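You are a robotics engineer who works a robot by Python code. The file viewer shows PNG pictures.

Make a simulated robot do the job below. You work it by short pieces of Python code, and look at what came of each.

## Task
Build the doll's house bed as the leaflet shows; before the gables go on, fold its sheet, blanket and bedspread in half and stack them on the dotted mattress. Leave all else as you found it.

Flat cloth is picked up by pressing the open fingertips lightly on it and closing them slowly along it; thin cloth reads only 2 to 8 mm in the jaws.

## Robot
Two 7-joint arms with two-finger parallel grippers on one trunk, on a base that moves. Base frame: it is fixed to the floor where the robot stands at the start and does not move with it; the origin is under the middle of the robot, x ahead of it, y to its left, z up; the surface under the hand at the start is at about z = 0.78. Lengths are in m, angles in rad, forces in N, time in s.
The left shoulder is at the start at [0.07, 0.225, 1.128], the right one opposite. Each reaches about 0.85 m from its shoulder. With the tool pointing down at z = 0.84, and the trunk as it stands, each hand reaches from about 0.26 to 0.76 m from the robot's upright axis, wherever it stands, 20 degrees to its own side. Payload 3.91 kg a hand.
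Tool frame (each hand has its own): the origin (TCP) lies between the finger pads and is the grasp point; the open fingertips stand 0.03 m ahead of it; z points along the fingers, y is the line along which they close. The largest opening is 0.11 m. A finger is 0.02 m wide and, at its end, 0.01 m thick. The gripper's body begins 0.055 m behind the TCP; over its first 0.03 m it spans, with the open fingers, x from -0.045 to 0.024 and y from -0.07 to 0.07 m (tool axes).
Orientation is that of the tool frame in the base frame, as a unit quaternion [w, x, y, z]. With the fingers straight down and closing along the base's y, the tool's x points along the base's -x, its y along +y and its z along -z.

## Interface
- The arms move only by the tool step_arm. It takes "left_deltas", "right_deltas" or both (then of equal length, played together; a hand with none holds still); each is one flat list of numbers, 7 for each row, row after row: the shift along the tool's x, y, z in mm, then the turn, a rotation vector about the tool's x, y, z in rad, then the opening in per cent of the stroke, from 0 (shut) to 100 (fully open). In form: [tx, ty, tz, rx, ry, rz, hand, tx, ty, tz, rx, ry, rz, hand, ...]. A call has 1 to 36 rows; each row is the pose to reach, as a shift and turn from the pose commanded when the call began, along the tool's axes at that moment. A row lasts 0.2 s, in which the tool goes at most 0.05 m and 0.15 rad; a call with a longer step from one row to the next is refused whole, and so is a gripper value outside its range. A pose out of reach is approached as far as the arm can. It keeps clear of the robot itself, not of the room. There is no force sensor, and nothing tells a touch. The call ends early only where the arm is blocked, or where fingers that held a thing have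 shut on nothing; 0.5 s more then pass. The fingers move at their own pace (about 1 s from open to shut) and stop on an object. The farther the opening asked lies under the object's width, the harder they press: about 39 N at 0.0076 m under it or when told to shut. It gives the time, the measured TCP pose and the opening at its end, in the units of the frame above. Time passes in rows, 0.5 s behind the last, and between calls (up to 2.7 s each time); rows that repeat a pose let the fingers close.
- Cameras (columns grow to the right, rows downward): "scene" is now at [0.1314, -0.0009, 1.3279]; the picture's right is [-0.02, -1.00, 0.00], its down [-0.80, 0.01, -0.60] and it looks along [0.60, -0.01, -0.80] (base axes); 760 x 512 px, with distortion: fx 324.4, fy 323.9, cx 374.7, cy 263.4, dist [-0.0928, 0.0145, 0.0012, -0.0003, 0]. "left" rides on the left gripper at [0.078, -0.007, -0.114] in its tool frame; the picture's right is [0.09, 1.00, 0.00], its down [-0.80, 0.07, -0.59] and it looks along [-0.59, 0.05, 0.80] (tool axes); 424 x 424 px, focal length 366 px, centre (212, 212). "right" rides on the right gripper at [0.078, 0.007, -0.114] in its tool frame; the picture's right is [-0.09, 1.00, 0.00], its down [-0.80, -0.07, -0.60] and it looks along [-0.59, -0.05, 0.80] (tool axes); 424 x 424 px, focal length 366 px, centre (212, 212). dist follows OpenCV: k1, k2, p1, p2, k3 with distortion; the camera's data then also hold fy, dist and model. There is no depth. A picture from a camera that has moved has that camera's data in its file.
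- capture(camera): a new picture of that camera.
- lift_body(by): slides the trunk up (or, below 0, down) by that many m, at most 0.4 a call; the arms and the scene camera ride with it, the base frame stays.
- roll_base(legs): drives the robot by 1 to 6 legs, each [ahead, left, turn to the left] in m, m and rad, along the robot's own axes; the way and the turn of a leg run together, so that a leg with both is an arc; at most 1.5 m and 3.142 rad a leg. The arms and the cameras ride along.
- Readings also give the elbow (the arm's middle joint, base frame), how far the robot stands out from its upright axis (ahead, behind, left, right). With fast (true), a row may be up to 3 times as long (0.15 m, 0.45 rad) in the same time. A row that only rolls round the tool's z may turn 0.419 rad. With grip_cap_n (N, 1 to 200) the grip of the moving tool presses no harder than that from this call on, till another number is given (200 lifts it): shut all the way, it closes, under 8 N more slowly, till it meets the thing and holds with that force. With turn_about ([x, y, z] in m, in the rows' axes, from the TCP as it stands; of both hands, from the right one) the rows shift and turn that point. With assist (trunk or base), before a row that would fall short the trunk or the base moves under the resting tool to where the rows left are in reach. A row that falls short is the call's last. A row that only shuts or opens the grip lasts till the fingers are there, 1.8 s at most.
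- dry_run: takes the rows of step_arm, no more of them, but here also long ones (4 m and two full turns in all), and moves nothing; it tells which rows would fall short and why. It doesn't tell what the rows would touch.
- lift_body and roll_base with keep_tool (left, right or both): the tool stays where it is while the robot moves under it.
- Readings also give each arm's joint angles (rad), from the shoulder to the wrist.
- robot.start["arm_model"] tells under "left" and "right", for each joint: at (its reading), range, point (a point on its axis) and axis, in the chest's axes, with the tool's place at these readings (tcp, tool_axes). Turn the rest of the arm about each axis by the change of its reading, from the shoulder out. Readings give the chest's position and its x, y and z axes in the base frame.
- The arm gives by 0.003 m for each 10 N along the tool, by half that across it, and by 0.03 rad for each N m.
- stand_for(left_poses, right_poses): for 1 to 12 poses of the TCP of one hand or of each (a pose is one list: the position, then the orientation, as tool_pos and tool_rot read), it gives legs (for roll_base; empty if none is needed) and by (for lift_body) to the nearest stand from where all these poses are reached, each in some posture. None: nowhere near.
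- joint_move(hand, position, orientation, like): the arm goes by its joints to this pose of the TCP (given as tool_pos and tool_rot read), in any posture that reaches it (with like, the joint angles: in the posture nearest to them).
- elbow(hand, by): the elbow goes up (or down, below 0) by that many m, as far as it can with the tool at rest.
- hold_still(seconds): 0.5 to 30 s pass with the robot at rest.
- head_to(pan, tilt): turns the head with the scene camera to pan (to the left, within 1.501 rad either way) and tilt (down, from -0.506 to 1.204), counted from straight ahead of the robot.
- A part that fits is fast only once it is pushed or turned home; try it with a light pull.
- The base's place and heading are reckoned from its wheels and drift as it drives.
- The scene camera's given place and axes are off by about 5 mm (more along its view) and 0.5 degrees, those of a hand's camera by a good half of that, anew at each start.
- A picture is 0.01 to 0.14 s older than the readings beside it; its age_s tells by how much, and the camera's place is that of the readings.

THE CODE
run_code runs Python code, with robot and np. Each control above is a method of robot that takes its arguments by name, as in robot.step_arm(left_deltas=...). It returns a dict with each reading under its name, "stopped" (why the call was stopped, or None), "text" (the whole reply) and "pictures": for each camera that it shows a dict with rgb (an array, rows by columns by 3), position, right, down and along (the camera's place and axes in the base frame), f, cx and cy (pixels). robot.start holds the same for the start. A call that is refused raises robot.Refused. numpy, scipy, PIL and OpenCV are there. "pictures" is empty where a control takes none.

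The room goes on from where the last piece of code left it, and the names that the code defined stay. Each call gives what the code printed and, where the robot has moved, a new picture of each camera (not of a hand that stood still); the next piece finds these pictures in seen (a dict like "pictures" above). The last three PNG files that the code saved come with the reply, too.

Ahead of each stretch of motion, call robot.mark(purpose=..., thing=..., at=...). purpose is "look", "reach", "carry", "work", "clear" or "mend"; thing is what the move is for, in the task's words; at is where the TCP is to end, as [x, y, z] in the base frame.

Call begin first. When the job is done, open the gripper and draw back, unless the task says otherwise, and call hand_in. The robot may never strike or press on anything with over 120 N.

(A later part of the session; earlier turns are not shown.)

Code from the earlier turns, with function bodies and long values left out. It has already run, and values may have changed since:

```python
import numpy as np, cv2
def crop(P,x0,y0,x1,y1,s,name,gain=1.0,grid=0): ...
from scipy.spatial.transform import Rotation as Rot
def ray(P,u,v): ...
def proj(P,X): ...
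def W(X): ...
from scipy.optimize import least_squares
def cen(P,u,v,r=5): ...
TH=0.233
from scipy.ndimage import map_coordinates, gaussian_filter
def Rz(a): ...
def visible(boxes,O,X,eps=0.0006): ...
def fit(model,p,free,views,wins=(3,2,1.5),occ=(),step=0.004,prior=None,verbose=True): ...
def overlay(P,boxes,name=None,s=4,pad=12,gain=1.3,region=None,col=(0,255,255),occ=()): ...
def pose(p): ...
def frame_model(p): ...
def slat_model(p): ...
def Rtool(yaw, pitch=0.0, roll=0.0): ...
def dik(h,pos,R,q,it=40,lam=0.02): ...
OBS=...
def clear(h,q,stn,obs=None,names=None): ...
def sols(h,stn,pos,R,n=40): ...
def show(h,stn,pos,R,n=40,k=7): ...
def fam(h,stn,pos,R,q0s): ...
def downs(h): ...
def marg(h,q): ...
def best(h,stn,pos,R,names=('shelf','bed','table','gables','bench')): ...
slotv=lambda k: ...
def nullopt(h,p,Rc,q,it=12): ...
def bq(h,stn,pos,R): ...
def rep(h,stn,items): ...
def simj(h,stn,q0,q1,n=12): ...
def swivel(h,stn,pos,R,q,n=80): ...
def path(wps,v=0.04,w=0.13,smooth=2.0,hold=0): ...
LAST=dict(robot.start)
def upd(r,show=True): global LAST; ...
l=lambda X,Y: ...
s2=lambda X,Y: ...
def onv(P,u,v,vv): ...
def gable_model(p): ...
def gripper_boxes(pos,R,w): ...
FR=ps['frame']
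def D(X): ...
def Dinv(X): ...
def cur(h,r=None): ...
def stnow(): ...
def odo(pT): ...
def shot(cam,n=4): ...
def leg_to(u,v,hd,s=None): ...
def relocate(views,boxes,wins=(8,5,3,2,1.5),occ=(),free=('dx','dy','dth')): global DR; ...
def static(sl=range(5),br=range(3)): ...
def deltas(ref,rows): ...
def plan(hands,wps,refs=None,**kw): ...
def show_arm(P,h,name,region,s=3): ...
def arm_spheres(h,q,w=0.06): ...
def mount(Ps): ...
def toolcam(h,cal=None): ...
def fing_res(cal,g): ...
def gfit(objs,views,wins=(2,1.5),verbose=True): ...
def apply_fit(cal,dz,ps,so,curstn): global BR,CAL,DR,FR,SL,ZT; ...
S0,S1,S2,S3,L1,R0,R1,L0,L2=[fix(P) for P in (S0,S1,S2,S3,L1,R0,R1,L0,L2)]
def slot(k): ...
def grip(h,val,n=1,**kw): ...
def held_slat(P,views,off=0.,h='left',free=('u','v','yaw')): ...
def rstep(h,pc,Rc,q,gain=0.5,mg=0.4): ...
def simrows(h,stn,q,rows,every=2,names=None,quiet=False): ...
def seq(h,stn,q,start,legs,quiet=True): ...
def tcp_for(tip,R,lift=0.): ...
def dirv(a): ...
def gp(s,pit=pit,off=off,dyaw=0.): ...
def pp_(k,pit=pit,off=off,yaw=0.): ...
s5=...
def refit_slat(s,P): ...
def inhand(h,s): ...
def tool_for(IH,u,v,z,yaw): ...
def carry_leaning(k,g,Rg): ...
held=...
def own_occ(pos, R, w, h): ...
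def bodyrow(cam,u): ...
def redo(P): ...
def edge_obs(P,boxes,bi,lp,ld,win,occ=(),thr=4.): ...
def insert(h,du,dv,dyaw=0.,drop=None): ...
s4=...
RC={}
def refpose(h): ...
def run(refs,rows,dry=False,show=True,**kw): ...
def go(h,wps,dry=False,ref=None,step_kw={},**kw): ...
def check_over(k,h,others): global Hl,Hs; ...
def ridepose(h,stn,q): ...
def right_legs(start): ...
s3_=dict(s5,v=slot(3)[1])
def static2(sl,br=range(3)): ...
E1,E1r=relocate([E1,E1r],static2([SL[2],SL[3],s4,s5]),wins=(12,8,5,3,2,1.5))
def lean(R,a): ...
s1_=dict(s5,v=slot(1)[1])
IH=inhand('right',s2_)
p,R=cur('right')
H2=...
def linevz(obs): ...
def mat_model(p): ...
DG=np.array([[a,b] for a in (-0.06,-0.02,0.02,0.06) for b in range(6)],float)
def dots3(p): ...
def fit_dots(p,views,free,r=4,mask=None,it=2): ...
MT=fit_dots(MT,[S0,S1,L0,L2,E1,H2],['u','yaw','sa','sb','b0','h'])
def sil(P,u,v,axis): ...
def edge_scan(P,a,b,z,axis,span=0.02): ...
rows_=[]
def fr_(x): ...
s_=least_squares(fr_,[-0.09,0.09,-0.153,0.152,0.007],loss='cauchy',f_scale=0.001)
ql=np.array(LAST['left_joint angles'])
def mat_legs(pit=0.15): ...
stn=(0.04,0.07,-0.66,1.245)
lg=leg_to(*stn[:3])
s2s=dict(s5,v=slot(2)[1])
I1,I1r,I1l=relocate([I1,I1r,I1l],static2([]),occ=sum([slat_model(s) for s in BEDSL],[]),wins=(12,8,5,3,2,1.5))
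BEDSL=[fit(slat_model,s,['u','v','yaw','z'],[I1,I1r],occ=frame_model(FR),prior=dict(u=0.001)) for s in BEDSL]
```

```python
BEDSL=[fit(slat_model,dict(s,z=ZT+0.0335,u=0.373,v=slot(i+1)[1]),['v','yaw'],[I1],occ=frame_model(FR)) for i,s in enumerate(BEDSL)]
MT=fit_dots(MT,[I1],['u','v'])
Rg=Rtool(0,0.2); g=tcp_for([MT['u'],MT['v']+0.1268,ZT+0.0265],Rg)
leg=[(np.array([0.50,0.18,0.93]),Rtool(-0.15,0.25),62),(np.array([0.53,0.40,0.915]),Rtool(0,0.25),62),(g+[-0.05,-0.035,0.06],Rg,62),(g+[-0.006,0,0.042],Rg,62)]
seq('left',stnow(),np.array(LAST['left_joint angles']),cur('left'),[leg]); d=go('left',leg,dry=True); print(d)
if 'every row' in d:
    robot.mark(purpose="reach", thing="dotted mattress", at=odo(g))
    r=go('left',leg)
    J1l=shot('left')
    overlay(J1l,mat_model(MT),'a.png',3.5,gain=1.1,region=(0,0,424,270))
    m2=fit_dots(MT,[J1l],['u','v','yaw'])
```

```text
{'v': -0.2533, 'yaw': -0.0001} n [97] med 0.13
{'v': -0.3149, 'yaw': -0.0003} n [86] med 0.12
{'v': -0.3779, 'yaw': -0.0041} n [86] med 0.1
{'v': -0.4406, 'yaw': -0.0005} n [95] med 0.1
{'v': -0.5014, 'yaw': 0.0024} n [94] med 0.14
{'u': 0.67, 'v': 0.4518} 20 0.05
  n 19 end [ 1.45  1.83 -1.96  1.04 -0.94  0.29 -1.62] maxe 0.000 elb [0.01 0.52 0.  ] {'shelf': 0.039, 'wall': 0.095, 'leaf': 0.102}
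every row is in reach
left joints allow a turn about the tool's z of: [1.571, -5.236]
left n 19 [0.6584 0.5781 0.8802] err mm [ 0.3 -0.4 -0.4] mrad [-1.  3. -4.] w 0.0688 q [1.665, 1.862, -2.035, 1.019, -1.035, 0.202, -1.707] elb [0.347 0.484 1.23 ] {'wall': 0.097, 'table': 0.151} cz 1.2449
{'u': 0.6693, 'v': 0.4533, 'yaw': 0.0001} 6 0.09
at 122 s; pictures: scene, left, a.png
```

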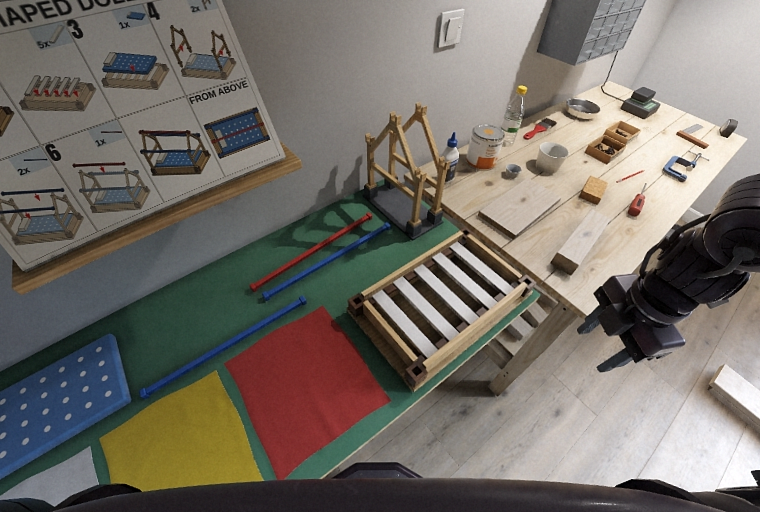

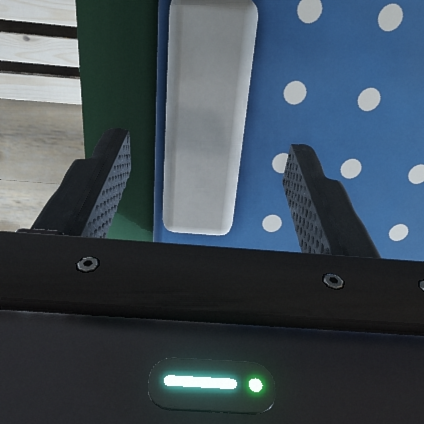

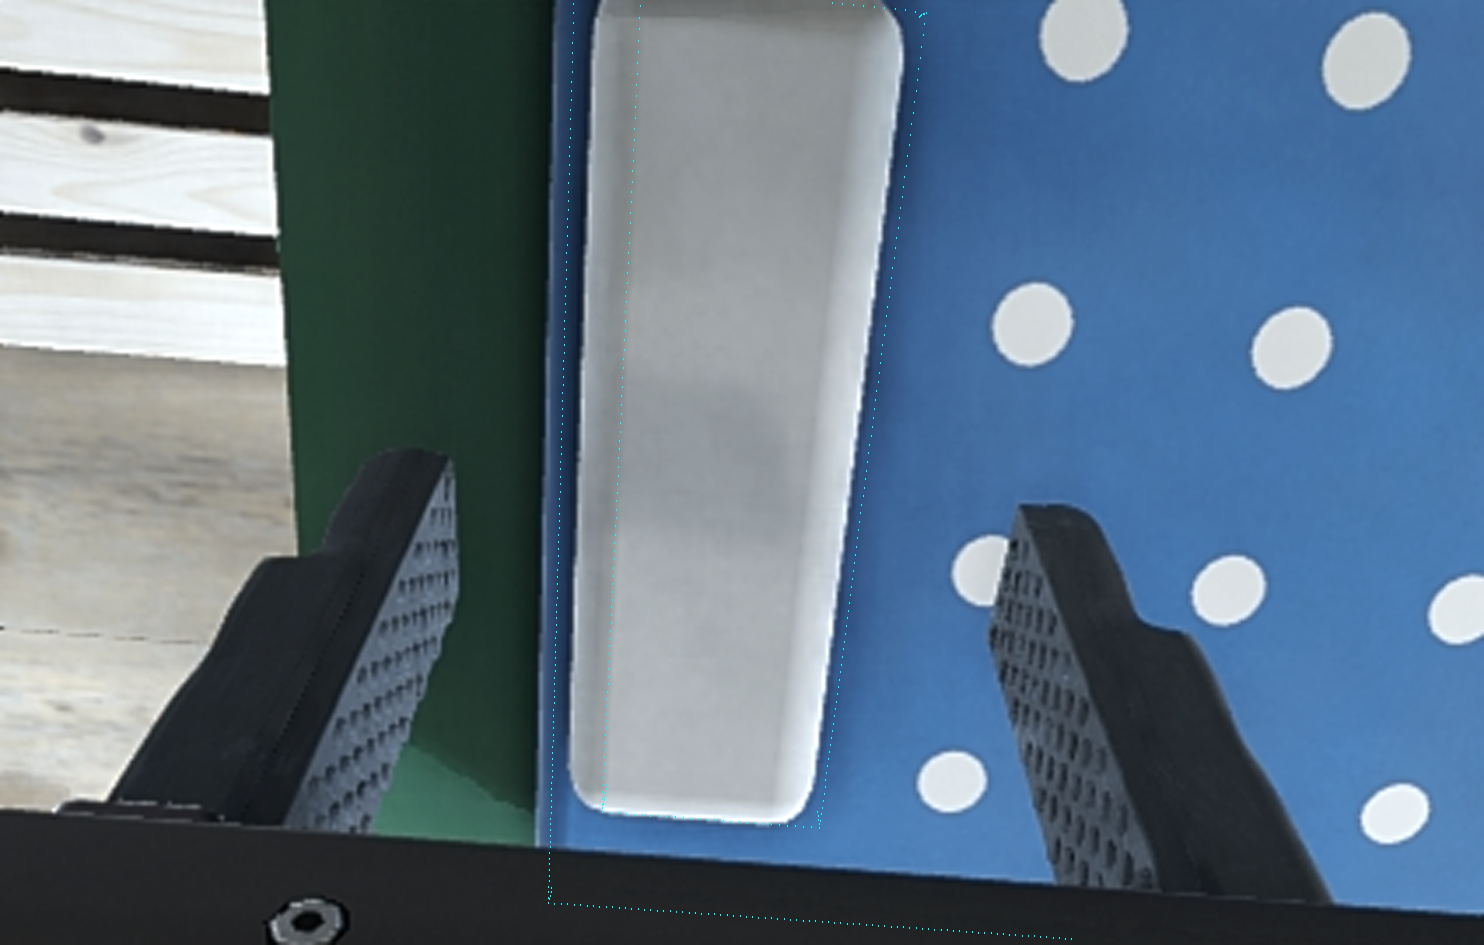

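```python
g=tcp_for([0.6693,0.5823,ZT+0.026],Rg)
r=go('left',[(g+[0,0,0.025],Rg,62,{'v':0.02}),(g,Rg,62,{'v':0.015})],smooth=1.5)
robot.mark(purpose="carry", thing="dotted mattress", at=odo(g+[FR['u']-MT['u'],FR['v']-MT['v'],0.0432]))
r=grip('left',0)
J2l=shot('left'); J2=shot('scene'); m3=fit_dots(m2,[J2l],['u','v','yaw']); fit_dots(m2,[J2],['u','v','yaw'])
IH=inhand('left',m3); print(IH[0])
p,R=cur('left')
r=go('left',[(p+[-0.004,0,0.035],R,0,{'v':0.015})],smooth=1.5)
J3l=shot('left'); J3=shot('scene')
def pose(p):
    return Rz(TH+p['yaw'])@Rot.from_rotvec([p.get('tx',0),p.get('ty',0),0]).as_matrix(),W([p['u'],p['v'],p.get('z',0.78)])
hm=held('left',MT); hm.update(tx=0,ty=0); print(hm['u'],hm['v'],hm['z'])
m4=fit_dots(hm,[J3l,J3],['u','v','z','yaw','tx','ty'],it=3)
```

```text
left joints allow a turn about the tool's z of: [1.571, -5.411]
left n 5 [0.6638 0.5824 0.8378] err mm [ 0.5  0.1 -0.3] mrad [-1.  5. -4.] w 0.0688 q [1.686, 1.761, -2.311, 0.939, -0.82, 0.347, -1.583] elb [0.373 0.471 1.227] {'wall': 0.091, 'table': 0.109} cz 1.2449
left w 0.0312 [0.6635 0.5821 0.8375]
Traceback (most recent call last):
  File "code73", line 6, in <module>
    J2l=shot('left'); J2=shot('scene'); m3=fit_dots(m2,[J2l],['u','v','yaw']); fit_dots(m2,[J2],['u','v','yaw'])
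                                           ~~~~~~~~^^^^^^^^^^^^^^^^^^^^^^^^^^
  File "code69", line 22, in fit_dots
    s=least_squares(f,[p[k] for k in free],loss='cauchy',f_scale=0.5,x_scale=0.001); p.update(zip(free,s.x))
  File "code69", line 21, in f
    q=dict(p); q.update(zip(free,x)); X=dots3(q); return np.concatenate([proj(P,X[i])[0]-c for P,i,c in obs])
                                                         ~~~~~~~~~~~~~~^^^^^^^^^^^^^^^^^^^^^^^^^^^^^^^^^^^^^^
ValueError: need at least one array to concatenate
at 125 s; pictures: scene, left
```

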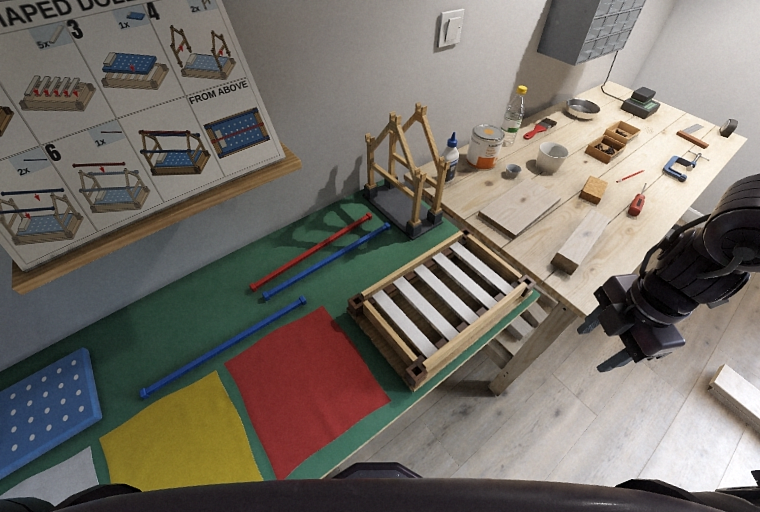

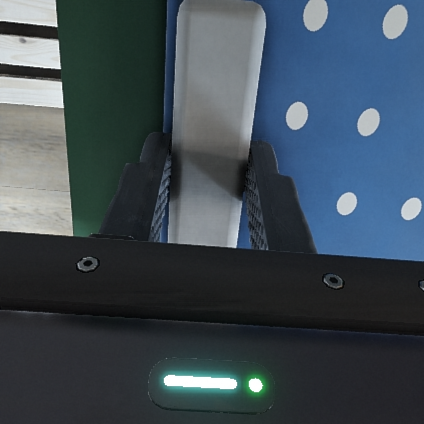

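```python
def pose(p):
    return Rz(TH+p['yaw'])@Rot.from_rotvec([p.get('tx',0),p.get('ty',0),0]).as_matrix(),W([p['u'],p['v'],p.get('z',0.78)])
J2=shot('scene'); J2l=shot('left')
crop(J2,0,320,160,490,7,'a.png',1.6,10); crop(I1,0,320,160,490,7,'b.png',1.6,10); crop(J2l,0,0,424,270,3.5,'c.png',1.2,20)
print(LAST['text'])
```

```text
clock: 124.6
left_tool_pos: [0.5172, 0.7116, 0.8375]
left_tool_rot: [-0.013, 0.989, 0.109, 0.099]
left_grip_width: 0.0312
left_joint angles: [1.682, 1.765, -2.306, 0.948, -0.817, 0.335, -1.578]
left_elbow: [0.256, 0.54, 1.227]
right_tool_pos: [0.174, -0.377, 1.001]
right_tool_rot: [0.021, -0.599, 0.801, 0.013]
right_grip_width: 0.0548
right_joint angles: [0.042, 1.719, -0.037, 2.281, -1.445, 0.154, 0.579]
right_elbow: [-0.115, -0.437, 1.289]
left joints allow a turn about the tool's z of: [1.571, -5.411]
trunk travel left (down, up): [-0.74, 0.2]
robot x, y, heading: [0.0154, 0.0748, -0.422]
stands out: [0.39, 0.26, 0.84, 0.59]
chest position: [0.0197, 0.0755, 1.2449]
chest axes: [[0.913, -0.408, -0.0017], [0.408, 0.913, -0.001], [0.002, 0.0002, 1.0]]
head pan, tilt: [0.002, 0.901]
at 125 s; pictures: a.png, b.png, c.png
```

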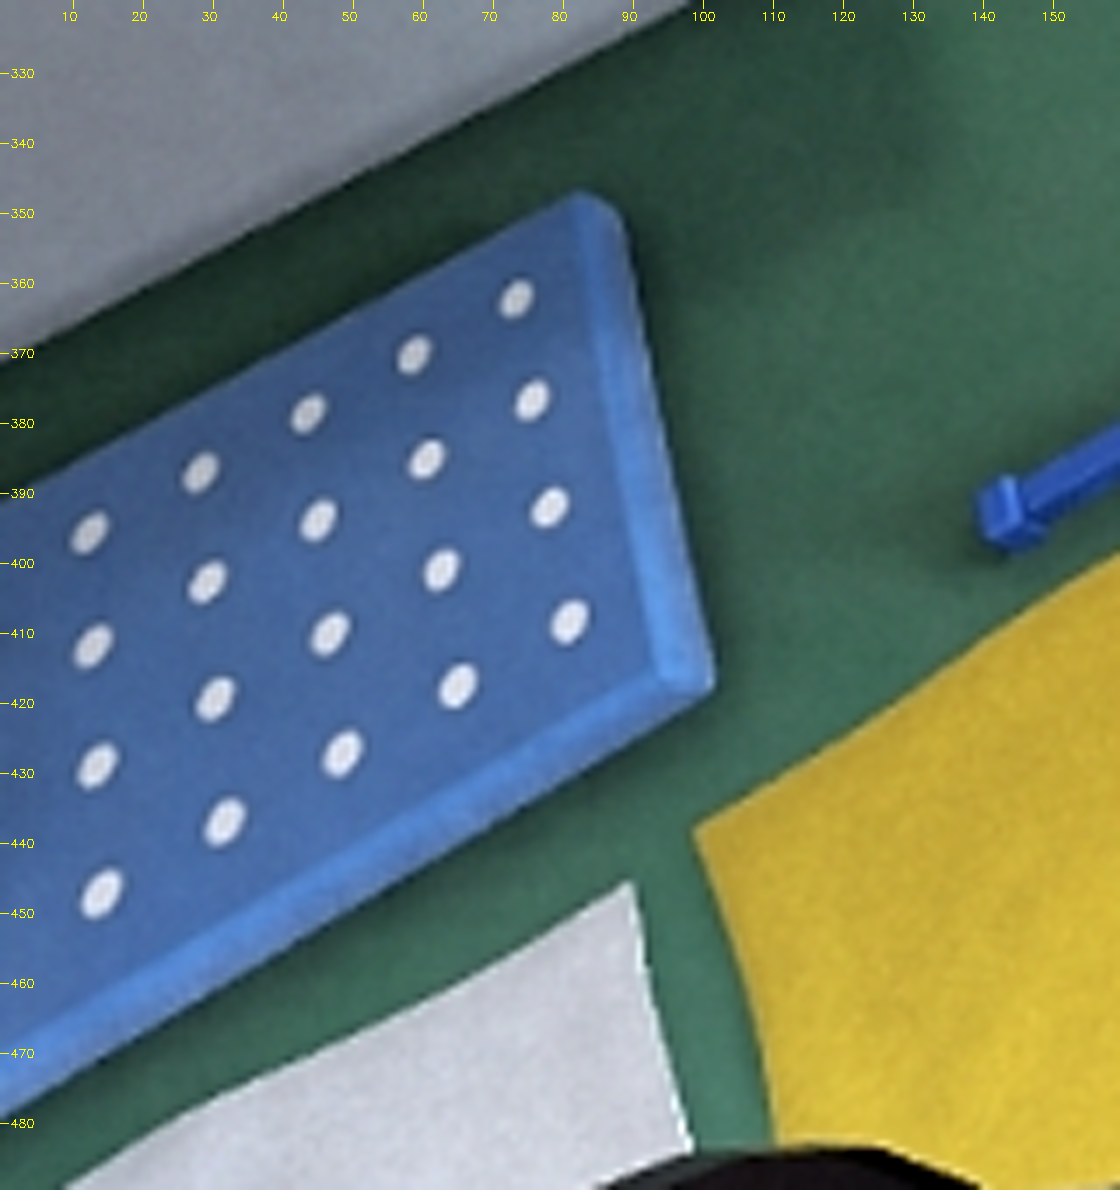

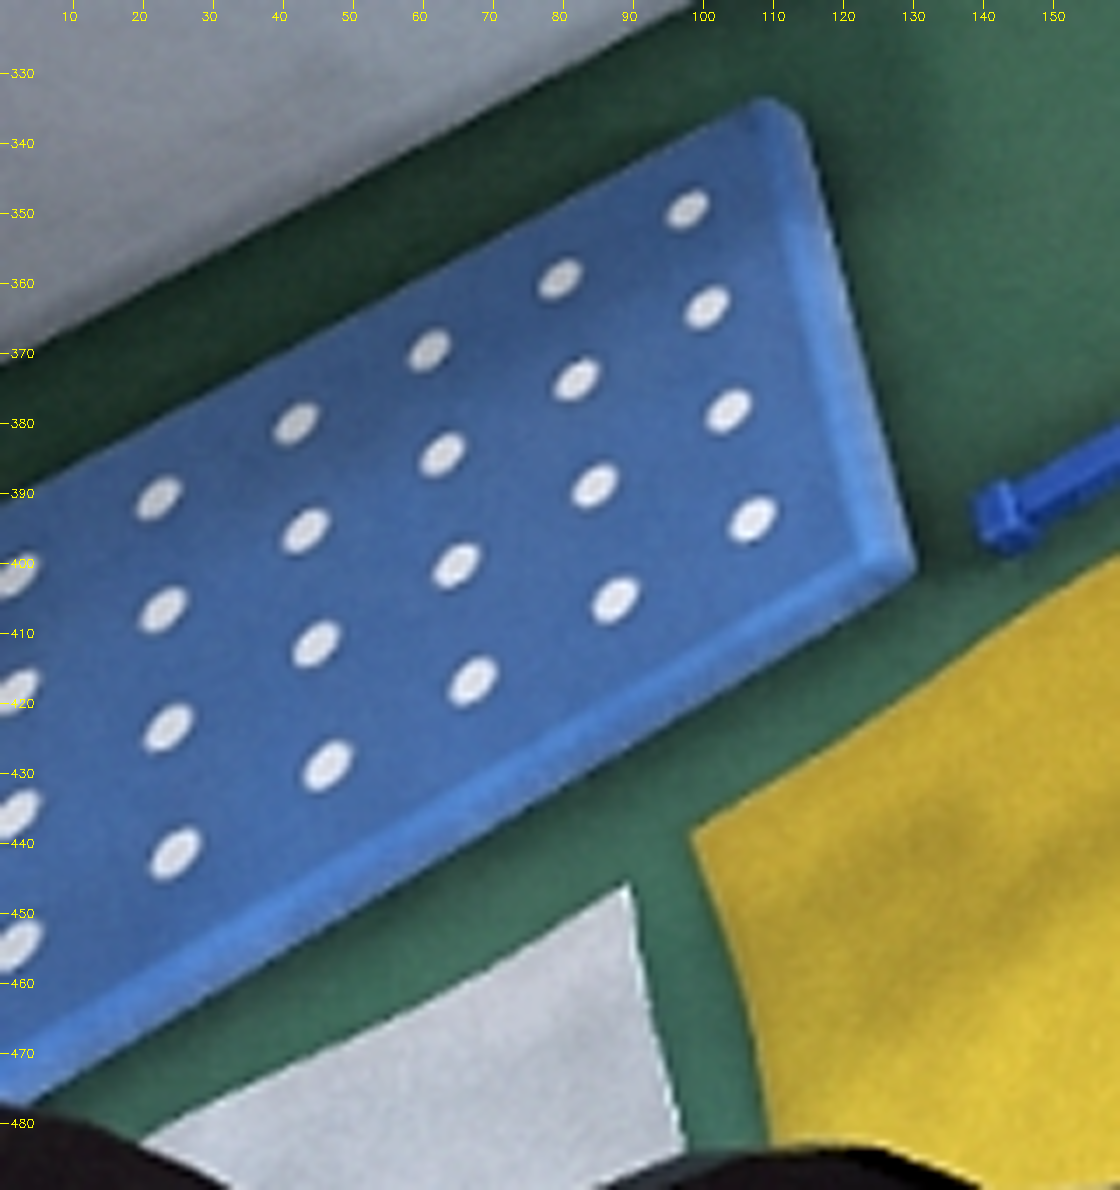

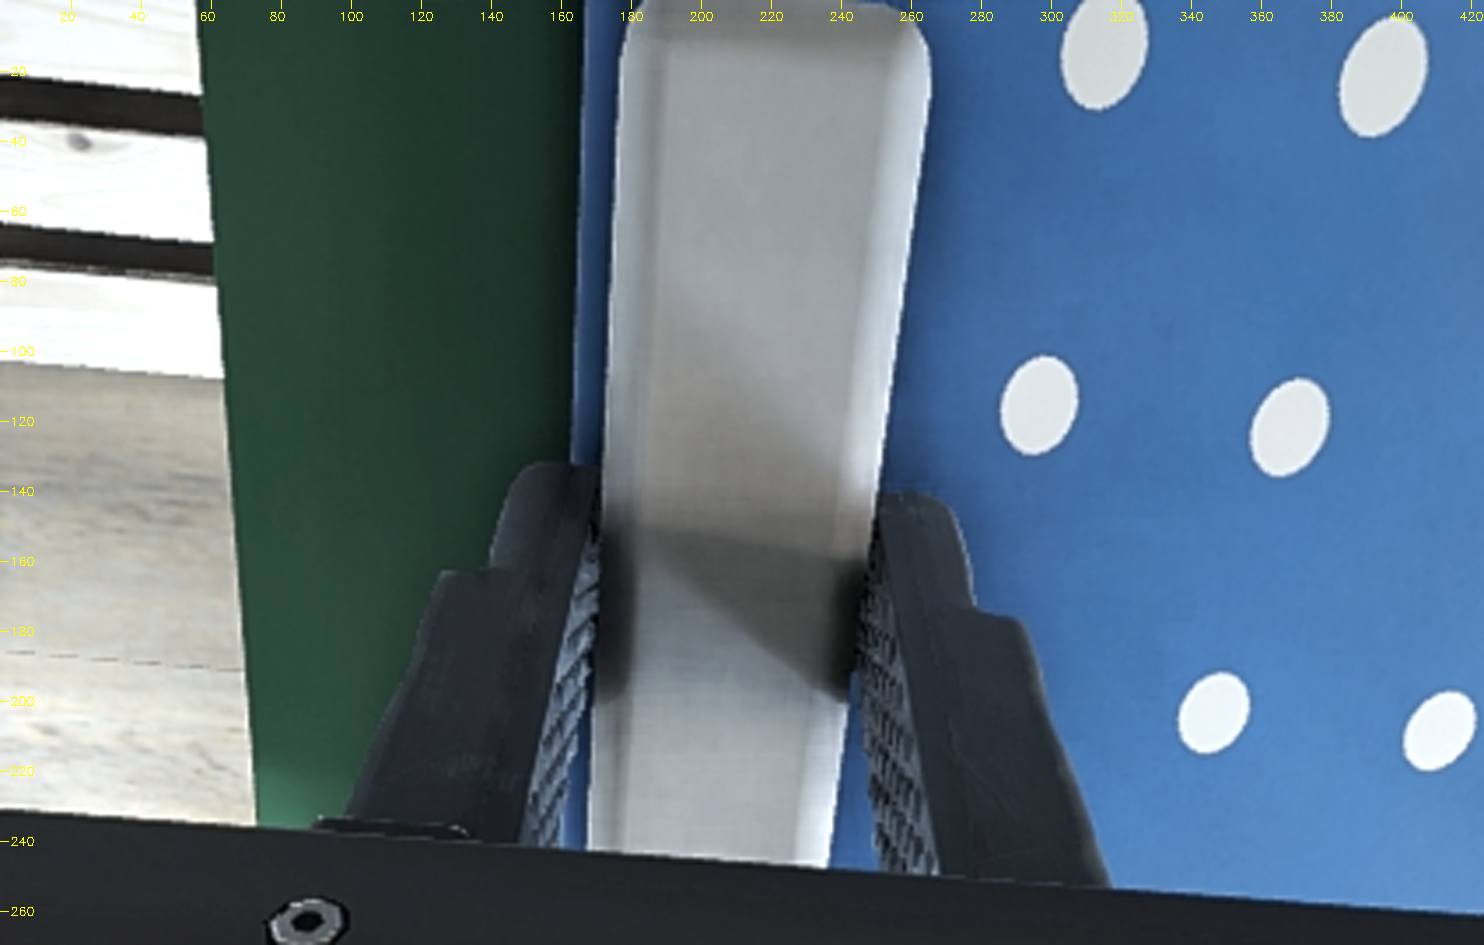

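```python
p,R=cur('left'); k=0.0312/0.039; vg=p[1]
mq=dict(m2,sb=0.041*k,b0=(m2['v']-0.1234-vg)*k+vg-m2['v'],tx=0,ty=0)
mq=fit_dots(mq,[J2l,J2],['u','yaw','sb','b0','h','sa'],it=3)
kk=mq['sb']/0.041; print('scale',kk,'fixed point v',((m2['v']+mq['b0'])-kk*(m2['v']-0.1234))/(1-kk),'tcp v',vg)
```

```text
{'u': 0.6706, 'yaw': 0.0092, 'sb': 0.0325, 'b0': -0.0694, 'h': 0.0227, 'sa': 0.9929} 23 0.16
scale 0.7935702309343245 fixed point v 0.591712555494705 tcp v 0.5821112282828492
at 125 s; pictures: none, as the robot has not moved
```

```python
m3=dict(m2,u=0.6703,yaw=0.007); IH=inhand('left',m3); print(IH[0])
r=go('left',[(p+[-0.003,0,0.035],R,0,{'v':0.015})],smooth=1.5)
J3l=shot('left'); J3=shot('scene')
hm=held('left',mq); hm.update(tx=0,ty=0); print(hm['u'],hm['v'],hm['z'],hm['yaw'])
m4=fit_dots(hm,[J3l,J3],['u','v','z','yaw','tx','ty','sb'],it=3)
crop(J3,0,300,160,490,6,'a.png',1.6,10)
```

```text
[-0.0046  0.1291  0.0564]
left joints allow a turn about the tool's z of: [1.571, -5.411]
left n 4 [0.6609 0.5829 0.8726] err mm [0.3 0.8 0.1] mrad [0. 4. 0.] w 0.0224 q [1.623, 1.833, -2.066, 0.993, -0.981, 0.246, -1.677] elb [0.355 0.48  1.232] {'wall': 0.094, 'table': 0.143} cz 1.2449
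0.6673931322734684 0.45412413137962826 0.8158399902294914 0.007052929747946947
{'u': 0.667, 'v': 0.4586, 'z': 0.8182, 'yaw': -0.0429, 'tx': 0.0488, 'ty': -0.0558, 'sb': 0.0316} 9 0.19
at 126 s; pictures: scene, left, a.png
```

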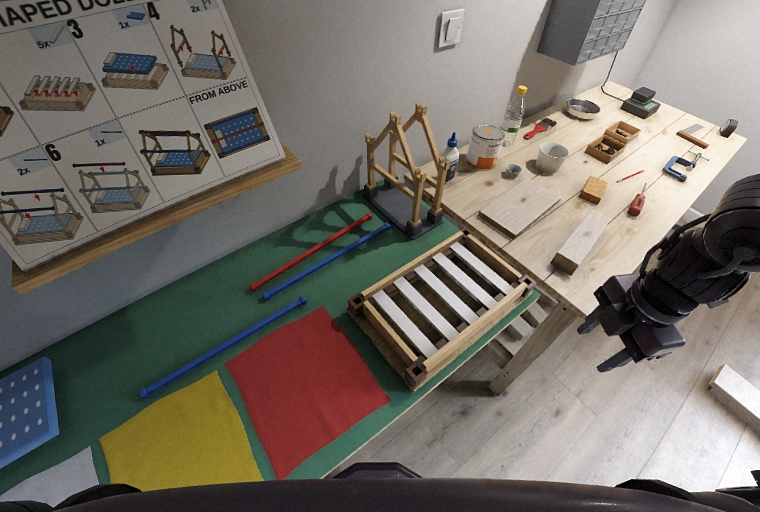

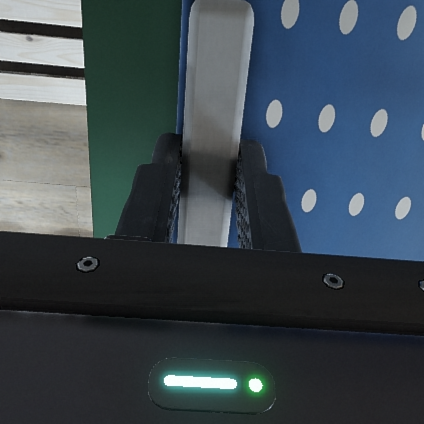

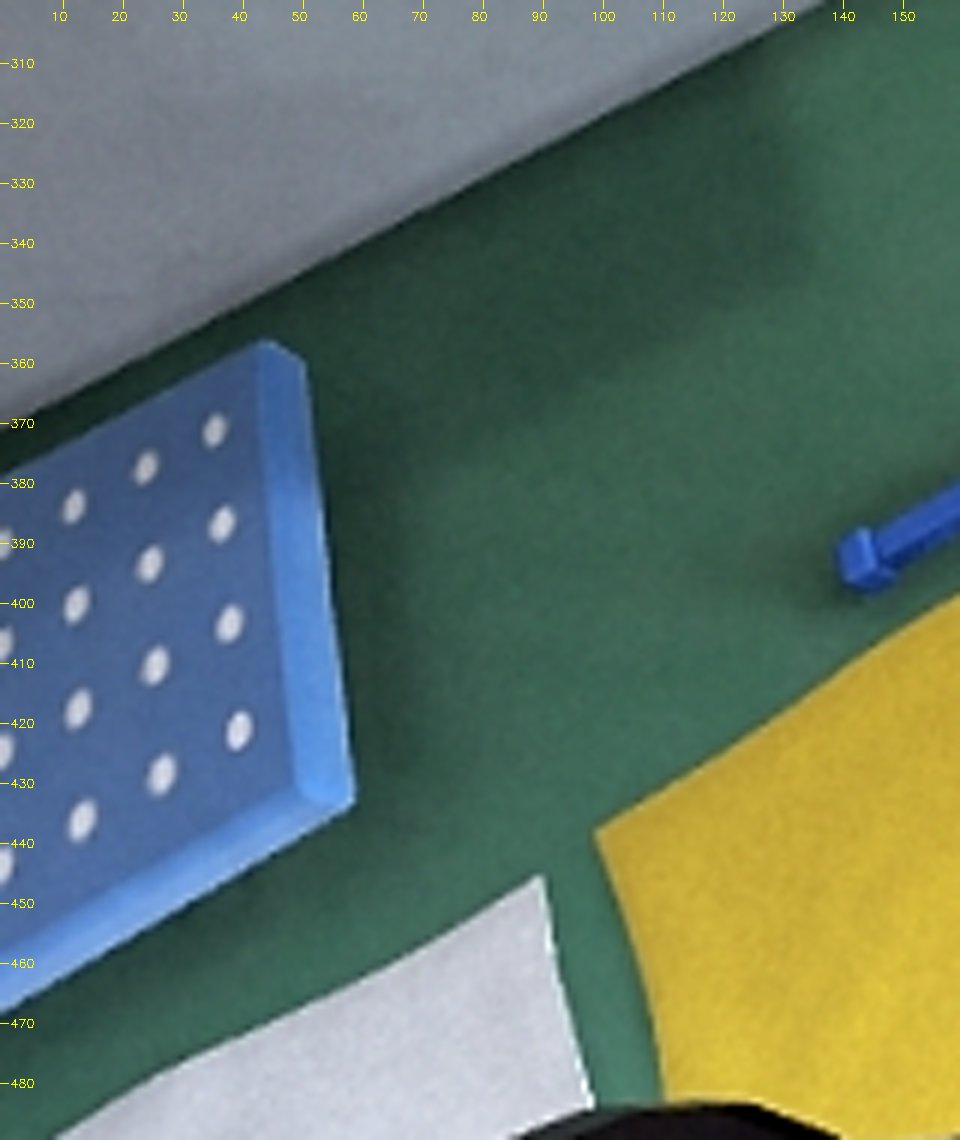

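```python
def mat_held(k):
    hm=held('left',m3); vg=0.5917-m3['v']; hm.update(tx=0,ty=0,sb=0.041*k,b0=(-0.1234-vg)*k+vg); return hm
hm=mat_held(0.574); print(hm['u'],hm['v'],hm['z'],hm['yaw'])
m4=fit_dots(hm,[J3l,J3],['u','v','z','yaw','tx','ty','sb'],it=3)
r=grip('left',25,n=3)
J4l=shot('left'); J4=shot('scene')
hm=mat_held(LAST['left_grip_width']/0.039); print(hm['u'],hm['v'],hm['z'],hm['yaw'],hm['sb'])
m4=fit_dots(hm,[J4l,J4],['u','v','z','yaw','tx','ty','sb'],it=3)
```

```text
0.6673931322734684 0.45412413137962826 0.8158399902294914 0.007052929747946947
{'u': 0.6671, 'v': 0.45, 'z': 0.8157, 'yaw': 0.0068, 'tx': -0.0159, 'ty': 0.0077, 'sb': 0.0239} 17 0.11
left w 0.028 [0.6612 0.5825 0.8724]
0.6677143814854751 0.453478850521174 0.8162454579106154 0.004602908178401427 0.02943589743589744
{'u': 0.6731, 'v': 0.4459, 'z': 0.7898, 'yaw': -0.0877, 'tx': 0.4297, 'ty': -0.1279, 'sb': 0.0366} 11 0.5
at 127 s; pictures: scene, left
```

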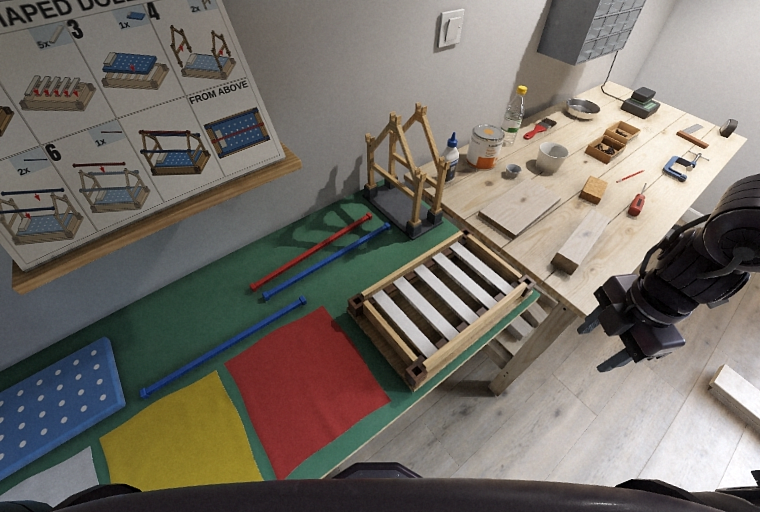

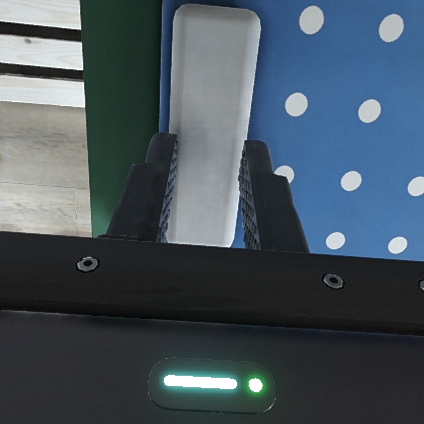

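```python
robot.mark(purpose="mend", thing="dotted mattress", at=odo(g))
p,R=cur('left')
r=go('left',[(p+[0,0,-0.002],R,62,{'t':2})],smooth=1,hold=1)
J5l=shot('left'); J5=shot('scene')
for k in (0.93,1.0):
    vg=0.5917-m3['v']; hm=dict(m3,z=ZT,tx=0,ty=0,sb=0.041*k,b0=(-0.1234-vg)*k+vg)
    m5=fit_dots(hm,[J5l,J5],['u','b0','yaw','sb','h'],it=3)
overlay(J5l,mat_model(m3),'a.png',3.5,gain=1.1,region=(0,0,424,270))
```

```text
left joints allow a turn about the tool's z of: [1.571, -5.411]
left n 4 [0.6609 0.5825 0.8708] err mm [-0.3 -0.   0.4] mrad [-2.  0. -0.] w 0.0676 q [1.627, 1.833, -2.077, 0.993, -0.97, 0.257, -1.672] elb [0.355 0.48  1.232] {'wall': 0.095, 'table': 0.142} cz 1.2449
{'u': 0.6677, 'b0': -0.1034, 'yaw': 0.0012, 'sb': 0.0366, 'h': 0.0218} 12 0.18
{'u': 0.6681, 'b0': -0.1225, 'yaw': 0.0087, 'sb': 0.0413, 'h': 0.0224} 24 0.19
at 128 s; pictures: scene, left, a.png
```

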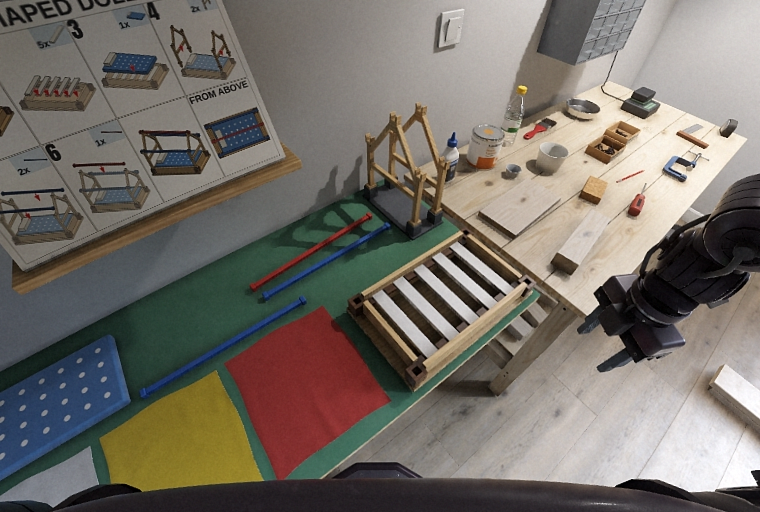

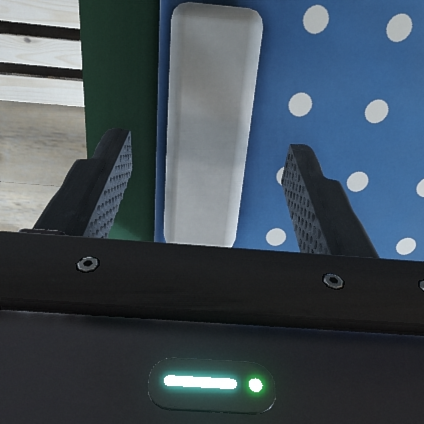

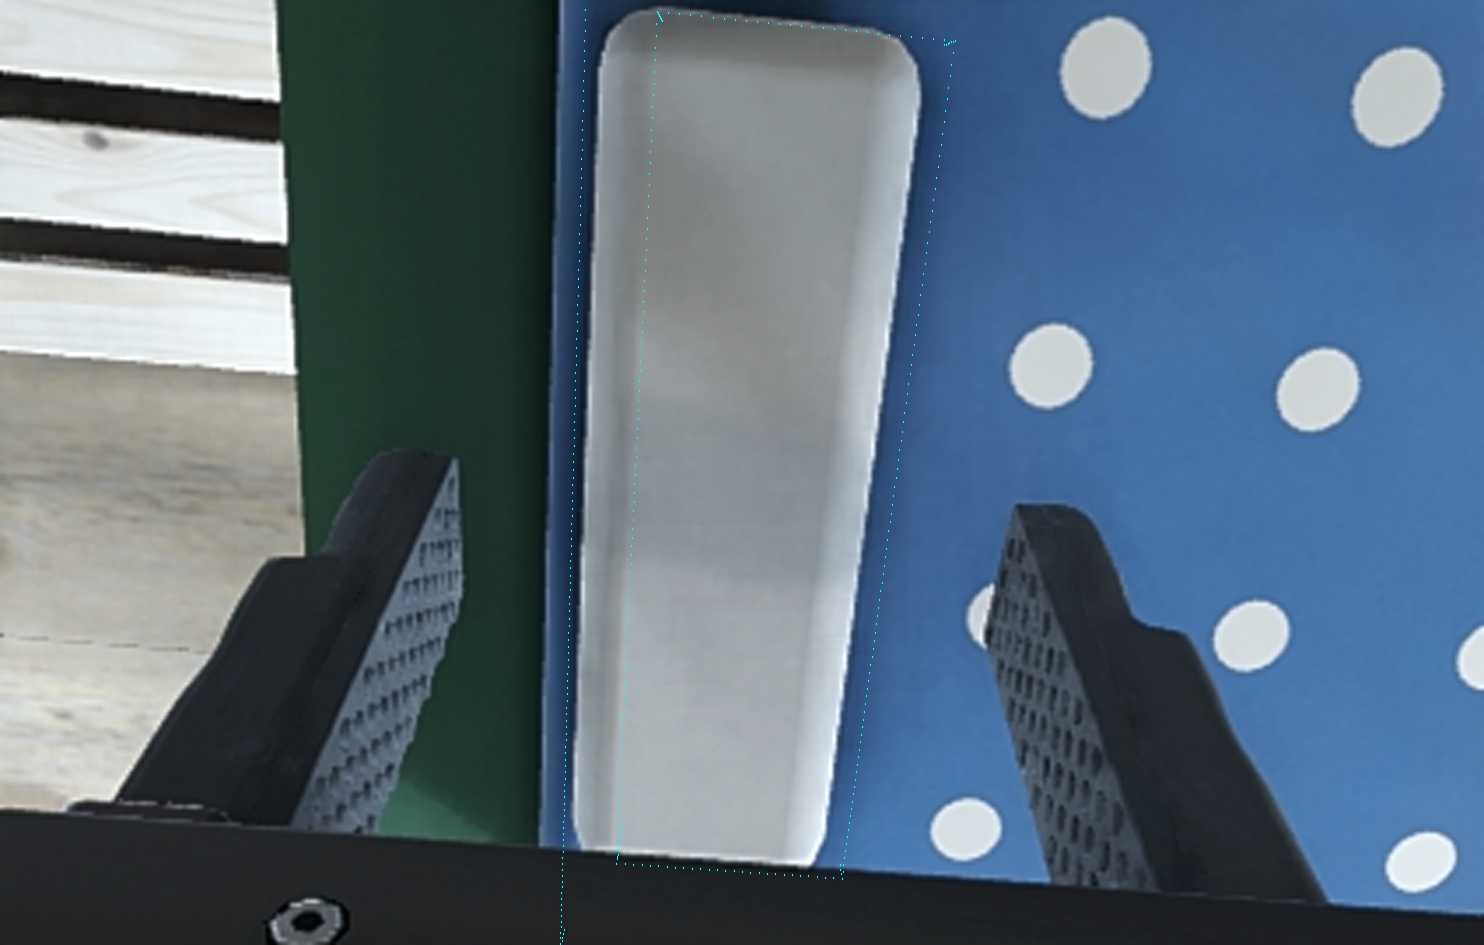

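```python
m3=fit_dots(dict(m3,z=ZT,tx=0,ty=0),[J5l],['u','v','yaw'],it=3); mS=fit_dots(m3,[J5],['u','v','yaw'])
Rg=Rtool(m3['yaw'],0.2); g=tcp_for([m3['u']-0.001,m3['v']+0.129,ZT+0.026],Rg)
r=go('left',[(g,Rg,62,{'v':0.015})],smooth=1.5)
r=grip('left',0,n=2,grip_cap_n=26)
IH=inhand('left',m3); print(IH[0])
robot.mark(purpose="carry", thing="dotted mattress", at=odo(g+[FR['u']-m3['u'],FR['v']-m3['v'],0.0432]))
p,R=cur('left')
r=go('left',[(p+[-0.003,0,0.03],R,0,{'v':0.012})],smooth=1.5)
J6l=shot('left'); J6=shot('scene')
def mat_held(k):
    hm=held('left',m3); vg=0.1384; hm.update(tx=0,ty=0,sb=0.041*k,b0=(-0.1234-vg)*k+vg); return hm
hm=mat_held(LAST['left_grip_width']/0.039); print(hm['u'],hm['v'],hm['z'],hm['yaw'],hm['sb'])
m4=fit_dots(hm,[J6l,J6],['u','v','z','yaw','tx','ty','sb'],it=4)
```

```text
{'u': 0.6678, 'v': 0.4562, 'yaw': 0.0038} 4 0.08
{'u': 0.668, 'v': 0.4541, 'yaw': 0.0021} 20 0.05
left joints allow a turn about the tool's z of: [1.571, -5.585]
left n 4 [0.6602 0.5854 0.8382] err mm [-0.6  0.2  0.1] mrad [-2.  3.  4.] w 0.0676 q [1.642, 1.77, -2.279, 0.951, -0.808, 0.349, -1.566] elb [0.369 0.473 1.229] {'wall': 0.095, 'table': 0.109} cz 1.2449
left w 0.036 [0.66   0.585  0.8379]
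[-0.0036  0.1288  0.0572]
left joints allow a turn about the tool's z of: [1.571, -5.411]
left n 5 [0.6575 0.5852 0.8678] err mm [ 0.5  0.3 -0.1] mrad [-0.  0.  4.] w 0.0292 q [1.59, 1.834, -2.073, 1.002, -0.942, 0.271, -1.651] elb [0.354 0.482 1.234] {'wall': 0.097, 'table': 0.139} cz 1.2449
0.6657794018018925 0.4564950723980298 0.8107732749789522 0.007751702863236974 0.0306974358974359
{'u': 0.6651, 'v': 0.458, 'z': 0.8103, 'yaw': 0.006, 'tx': -0.0137, 'ty': 0.0022, 'sb': 0.0303} 20 0.08
at 133 s; pictures: scene, left
```

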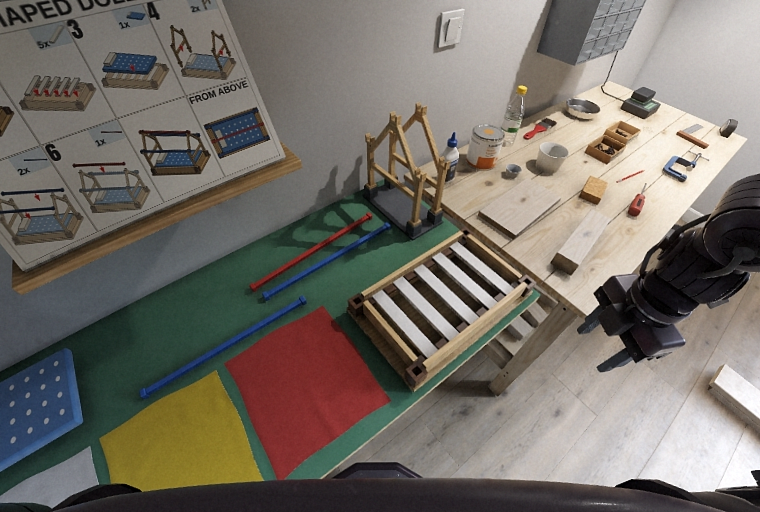

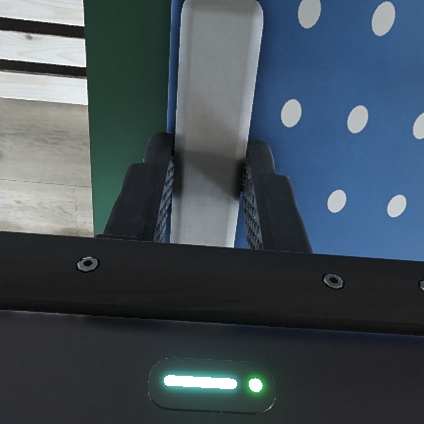

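```python
ZM=ZT+0.0432
t,Rp=tool_for(IH,FR['u'],FR['v']+0.001,ZM,FR['yaw']); p,R=cur('left')
wp=[(np.array([0.60,0.52,0.905]),R,0),(np.array([0.535,0.40,0.922]),Rp,0),(np.array([0.505,0.2,0.925]),Rp,0),(np.array([0.43,-0.06,0.925]),Rp,0),(t+[0.004,0.012,0.04],Rp,0),(t+[0,0,0.025],Rp,0,{'v':0.015})]
seq('left',stnow(),np.array(LAST['left_joint angles']),cur('left'),[wp]); d=go('left',wp,dry=True,v=0.036,smooth=3); print(d)
if 'every row' in d:
    r=go('left',wp,v=0.036,smooth=3)
    K1l=shot('left'); K1=shot('scene')
    hm=mat_held(LAST['left_grip_width']/0.039); print(hm['u'],hm['v'],hm['z'],hm['yaw'],hm['sb'])
    m4=fit_dots(hm,[K1l,K1],['u','v','z','yaw','tx','ty','sb'],it=4)
    true_m=held('left',m3)
    overlay(K1,frame_model(FR)+mat_model(true_m),'a.png',7,gain=1.1); overlay(K1l,frame_model(FR),'b.png',3.5,gain=1.1,region=(0,0,424,270))
```

```text
n 26 end [ 1.81 -0.18 -2.13  1.45 -1.13  0.15  0.69] maxe 0.000 elb [0.35 0.15 0.06] {'shelf': 0.034, 'leaf': 0.066, 'wall': 0.103}
every row is in reach
left joints allow a turn about the tool's z of: [1.92, -2.443]
left n 30 [ 0.3664 -0.2475  0.9071] err mm [0.7 0.2 1. ] mrad [-2. -2.  3.] w 0.0192 q [1.765, -0.136, -2.054, 1.468, -1.204, 0.08, 0.665] elb [ 0.426 -0.012  1.293] {'bed': 0.118, 'shelf': 0.161} cz 1.2451
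0.374054656745688 -0.37633691433253336 0.8502935210202567 0.001597981373196139 0.020184615384615384
{'u': 0.3726, 'v': -0.3807, 'z': 0.8482, 'yaw': -0.006, 'tx': 0.0214, 'ty': 0.0207, 'sb': 0.0206} 13 0.13
at 140 s; pictures: scene, left, a.png, b.png
```

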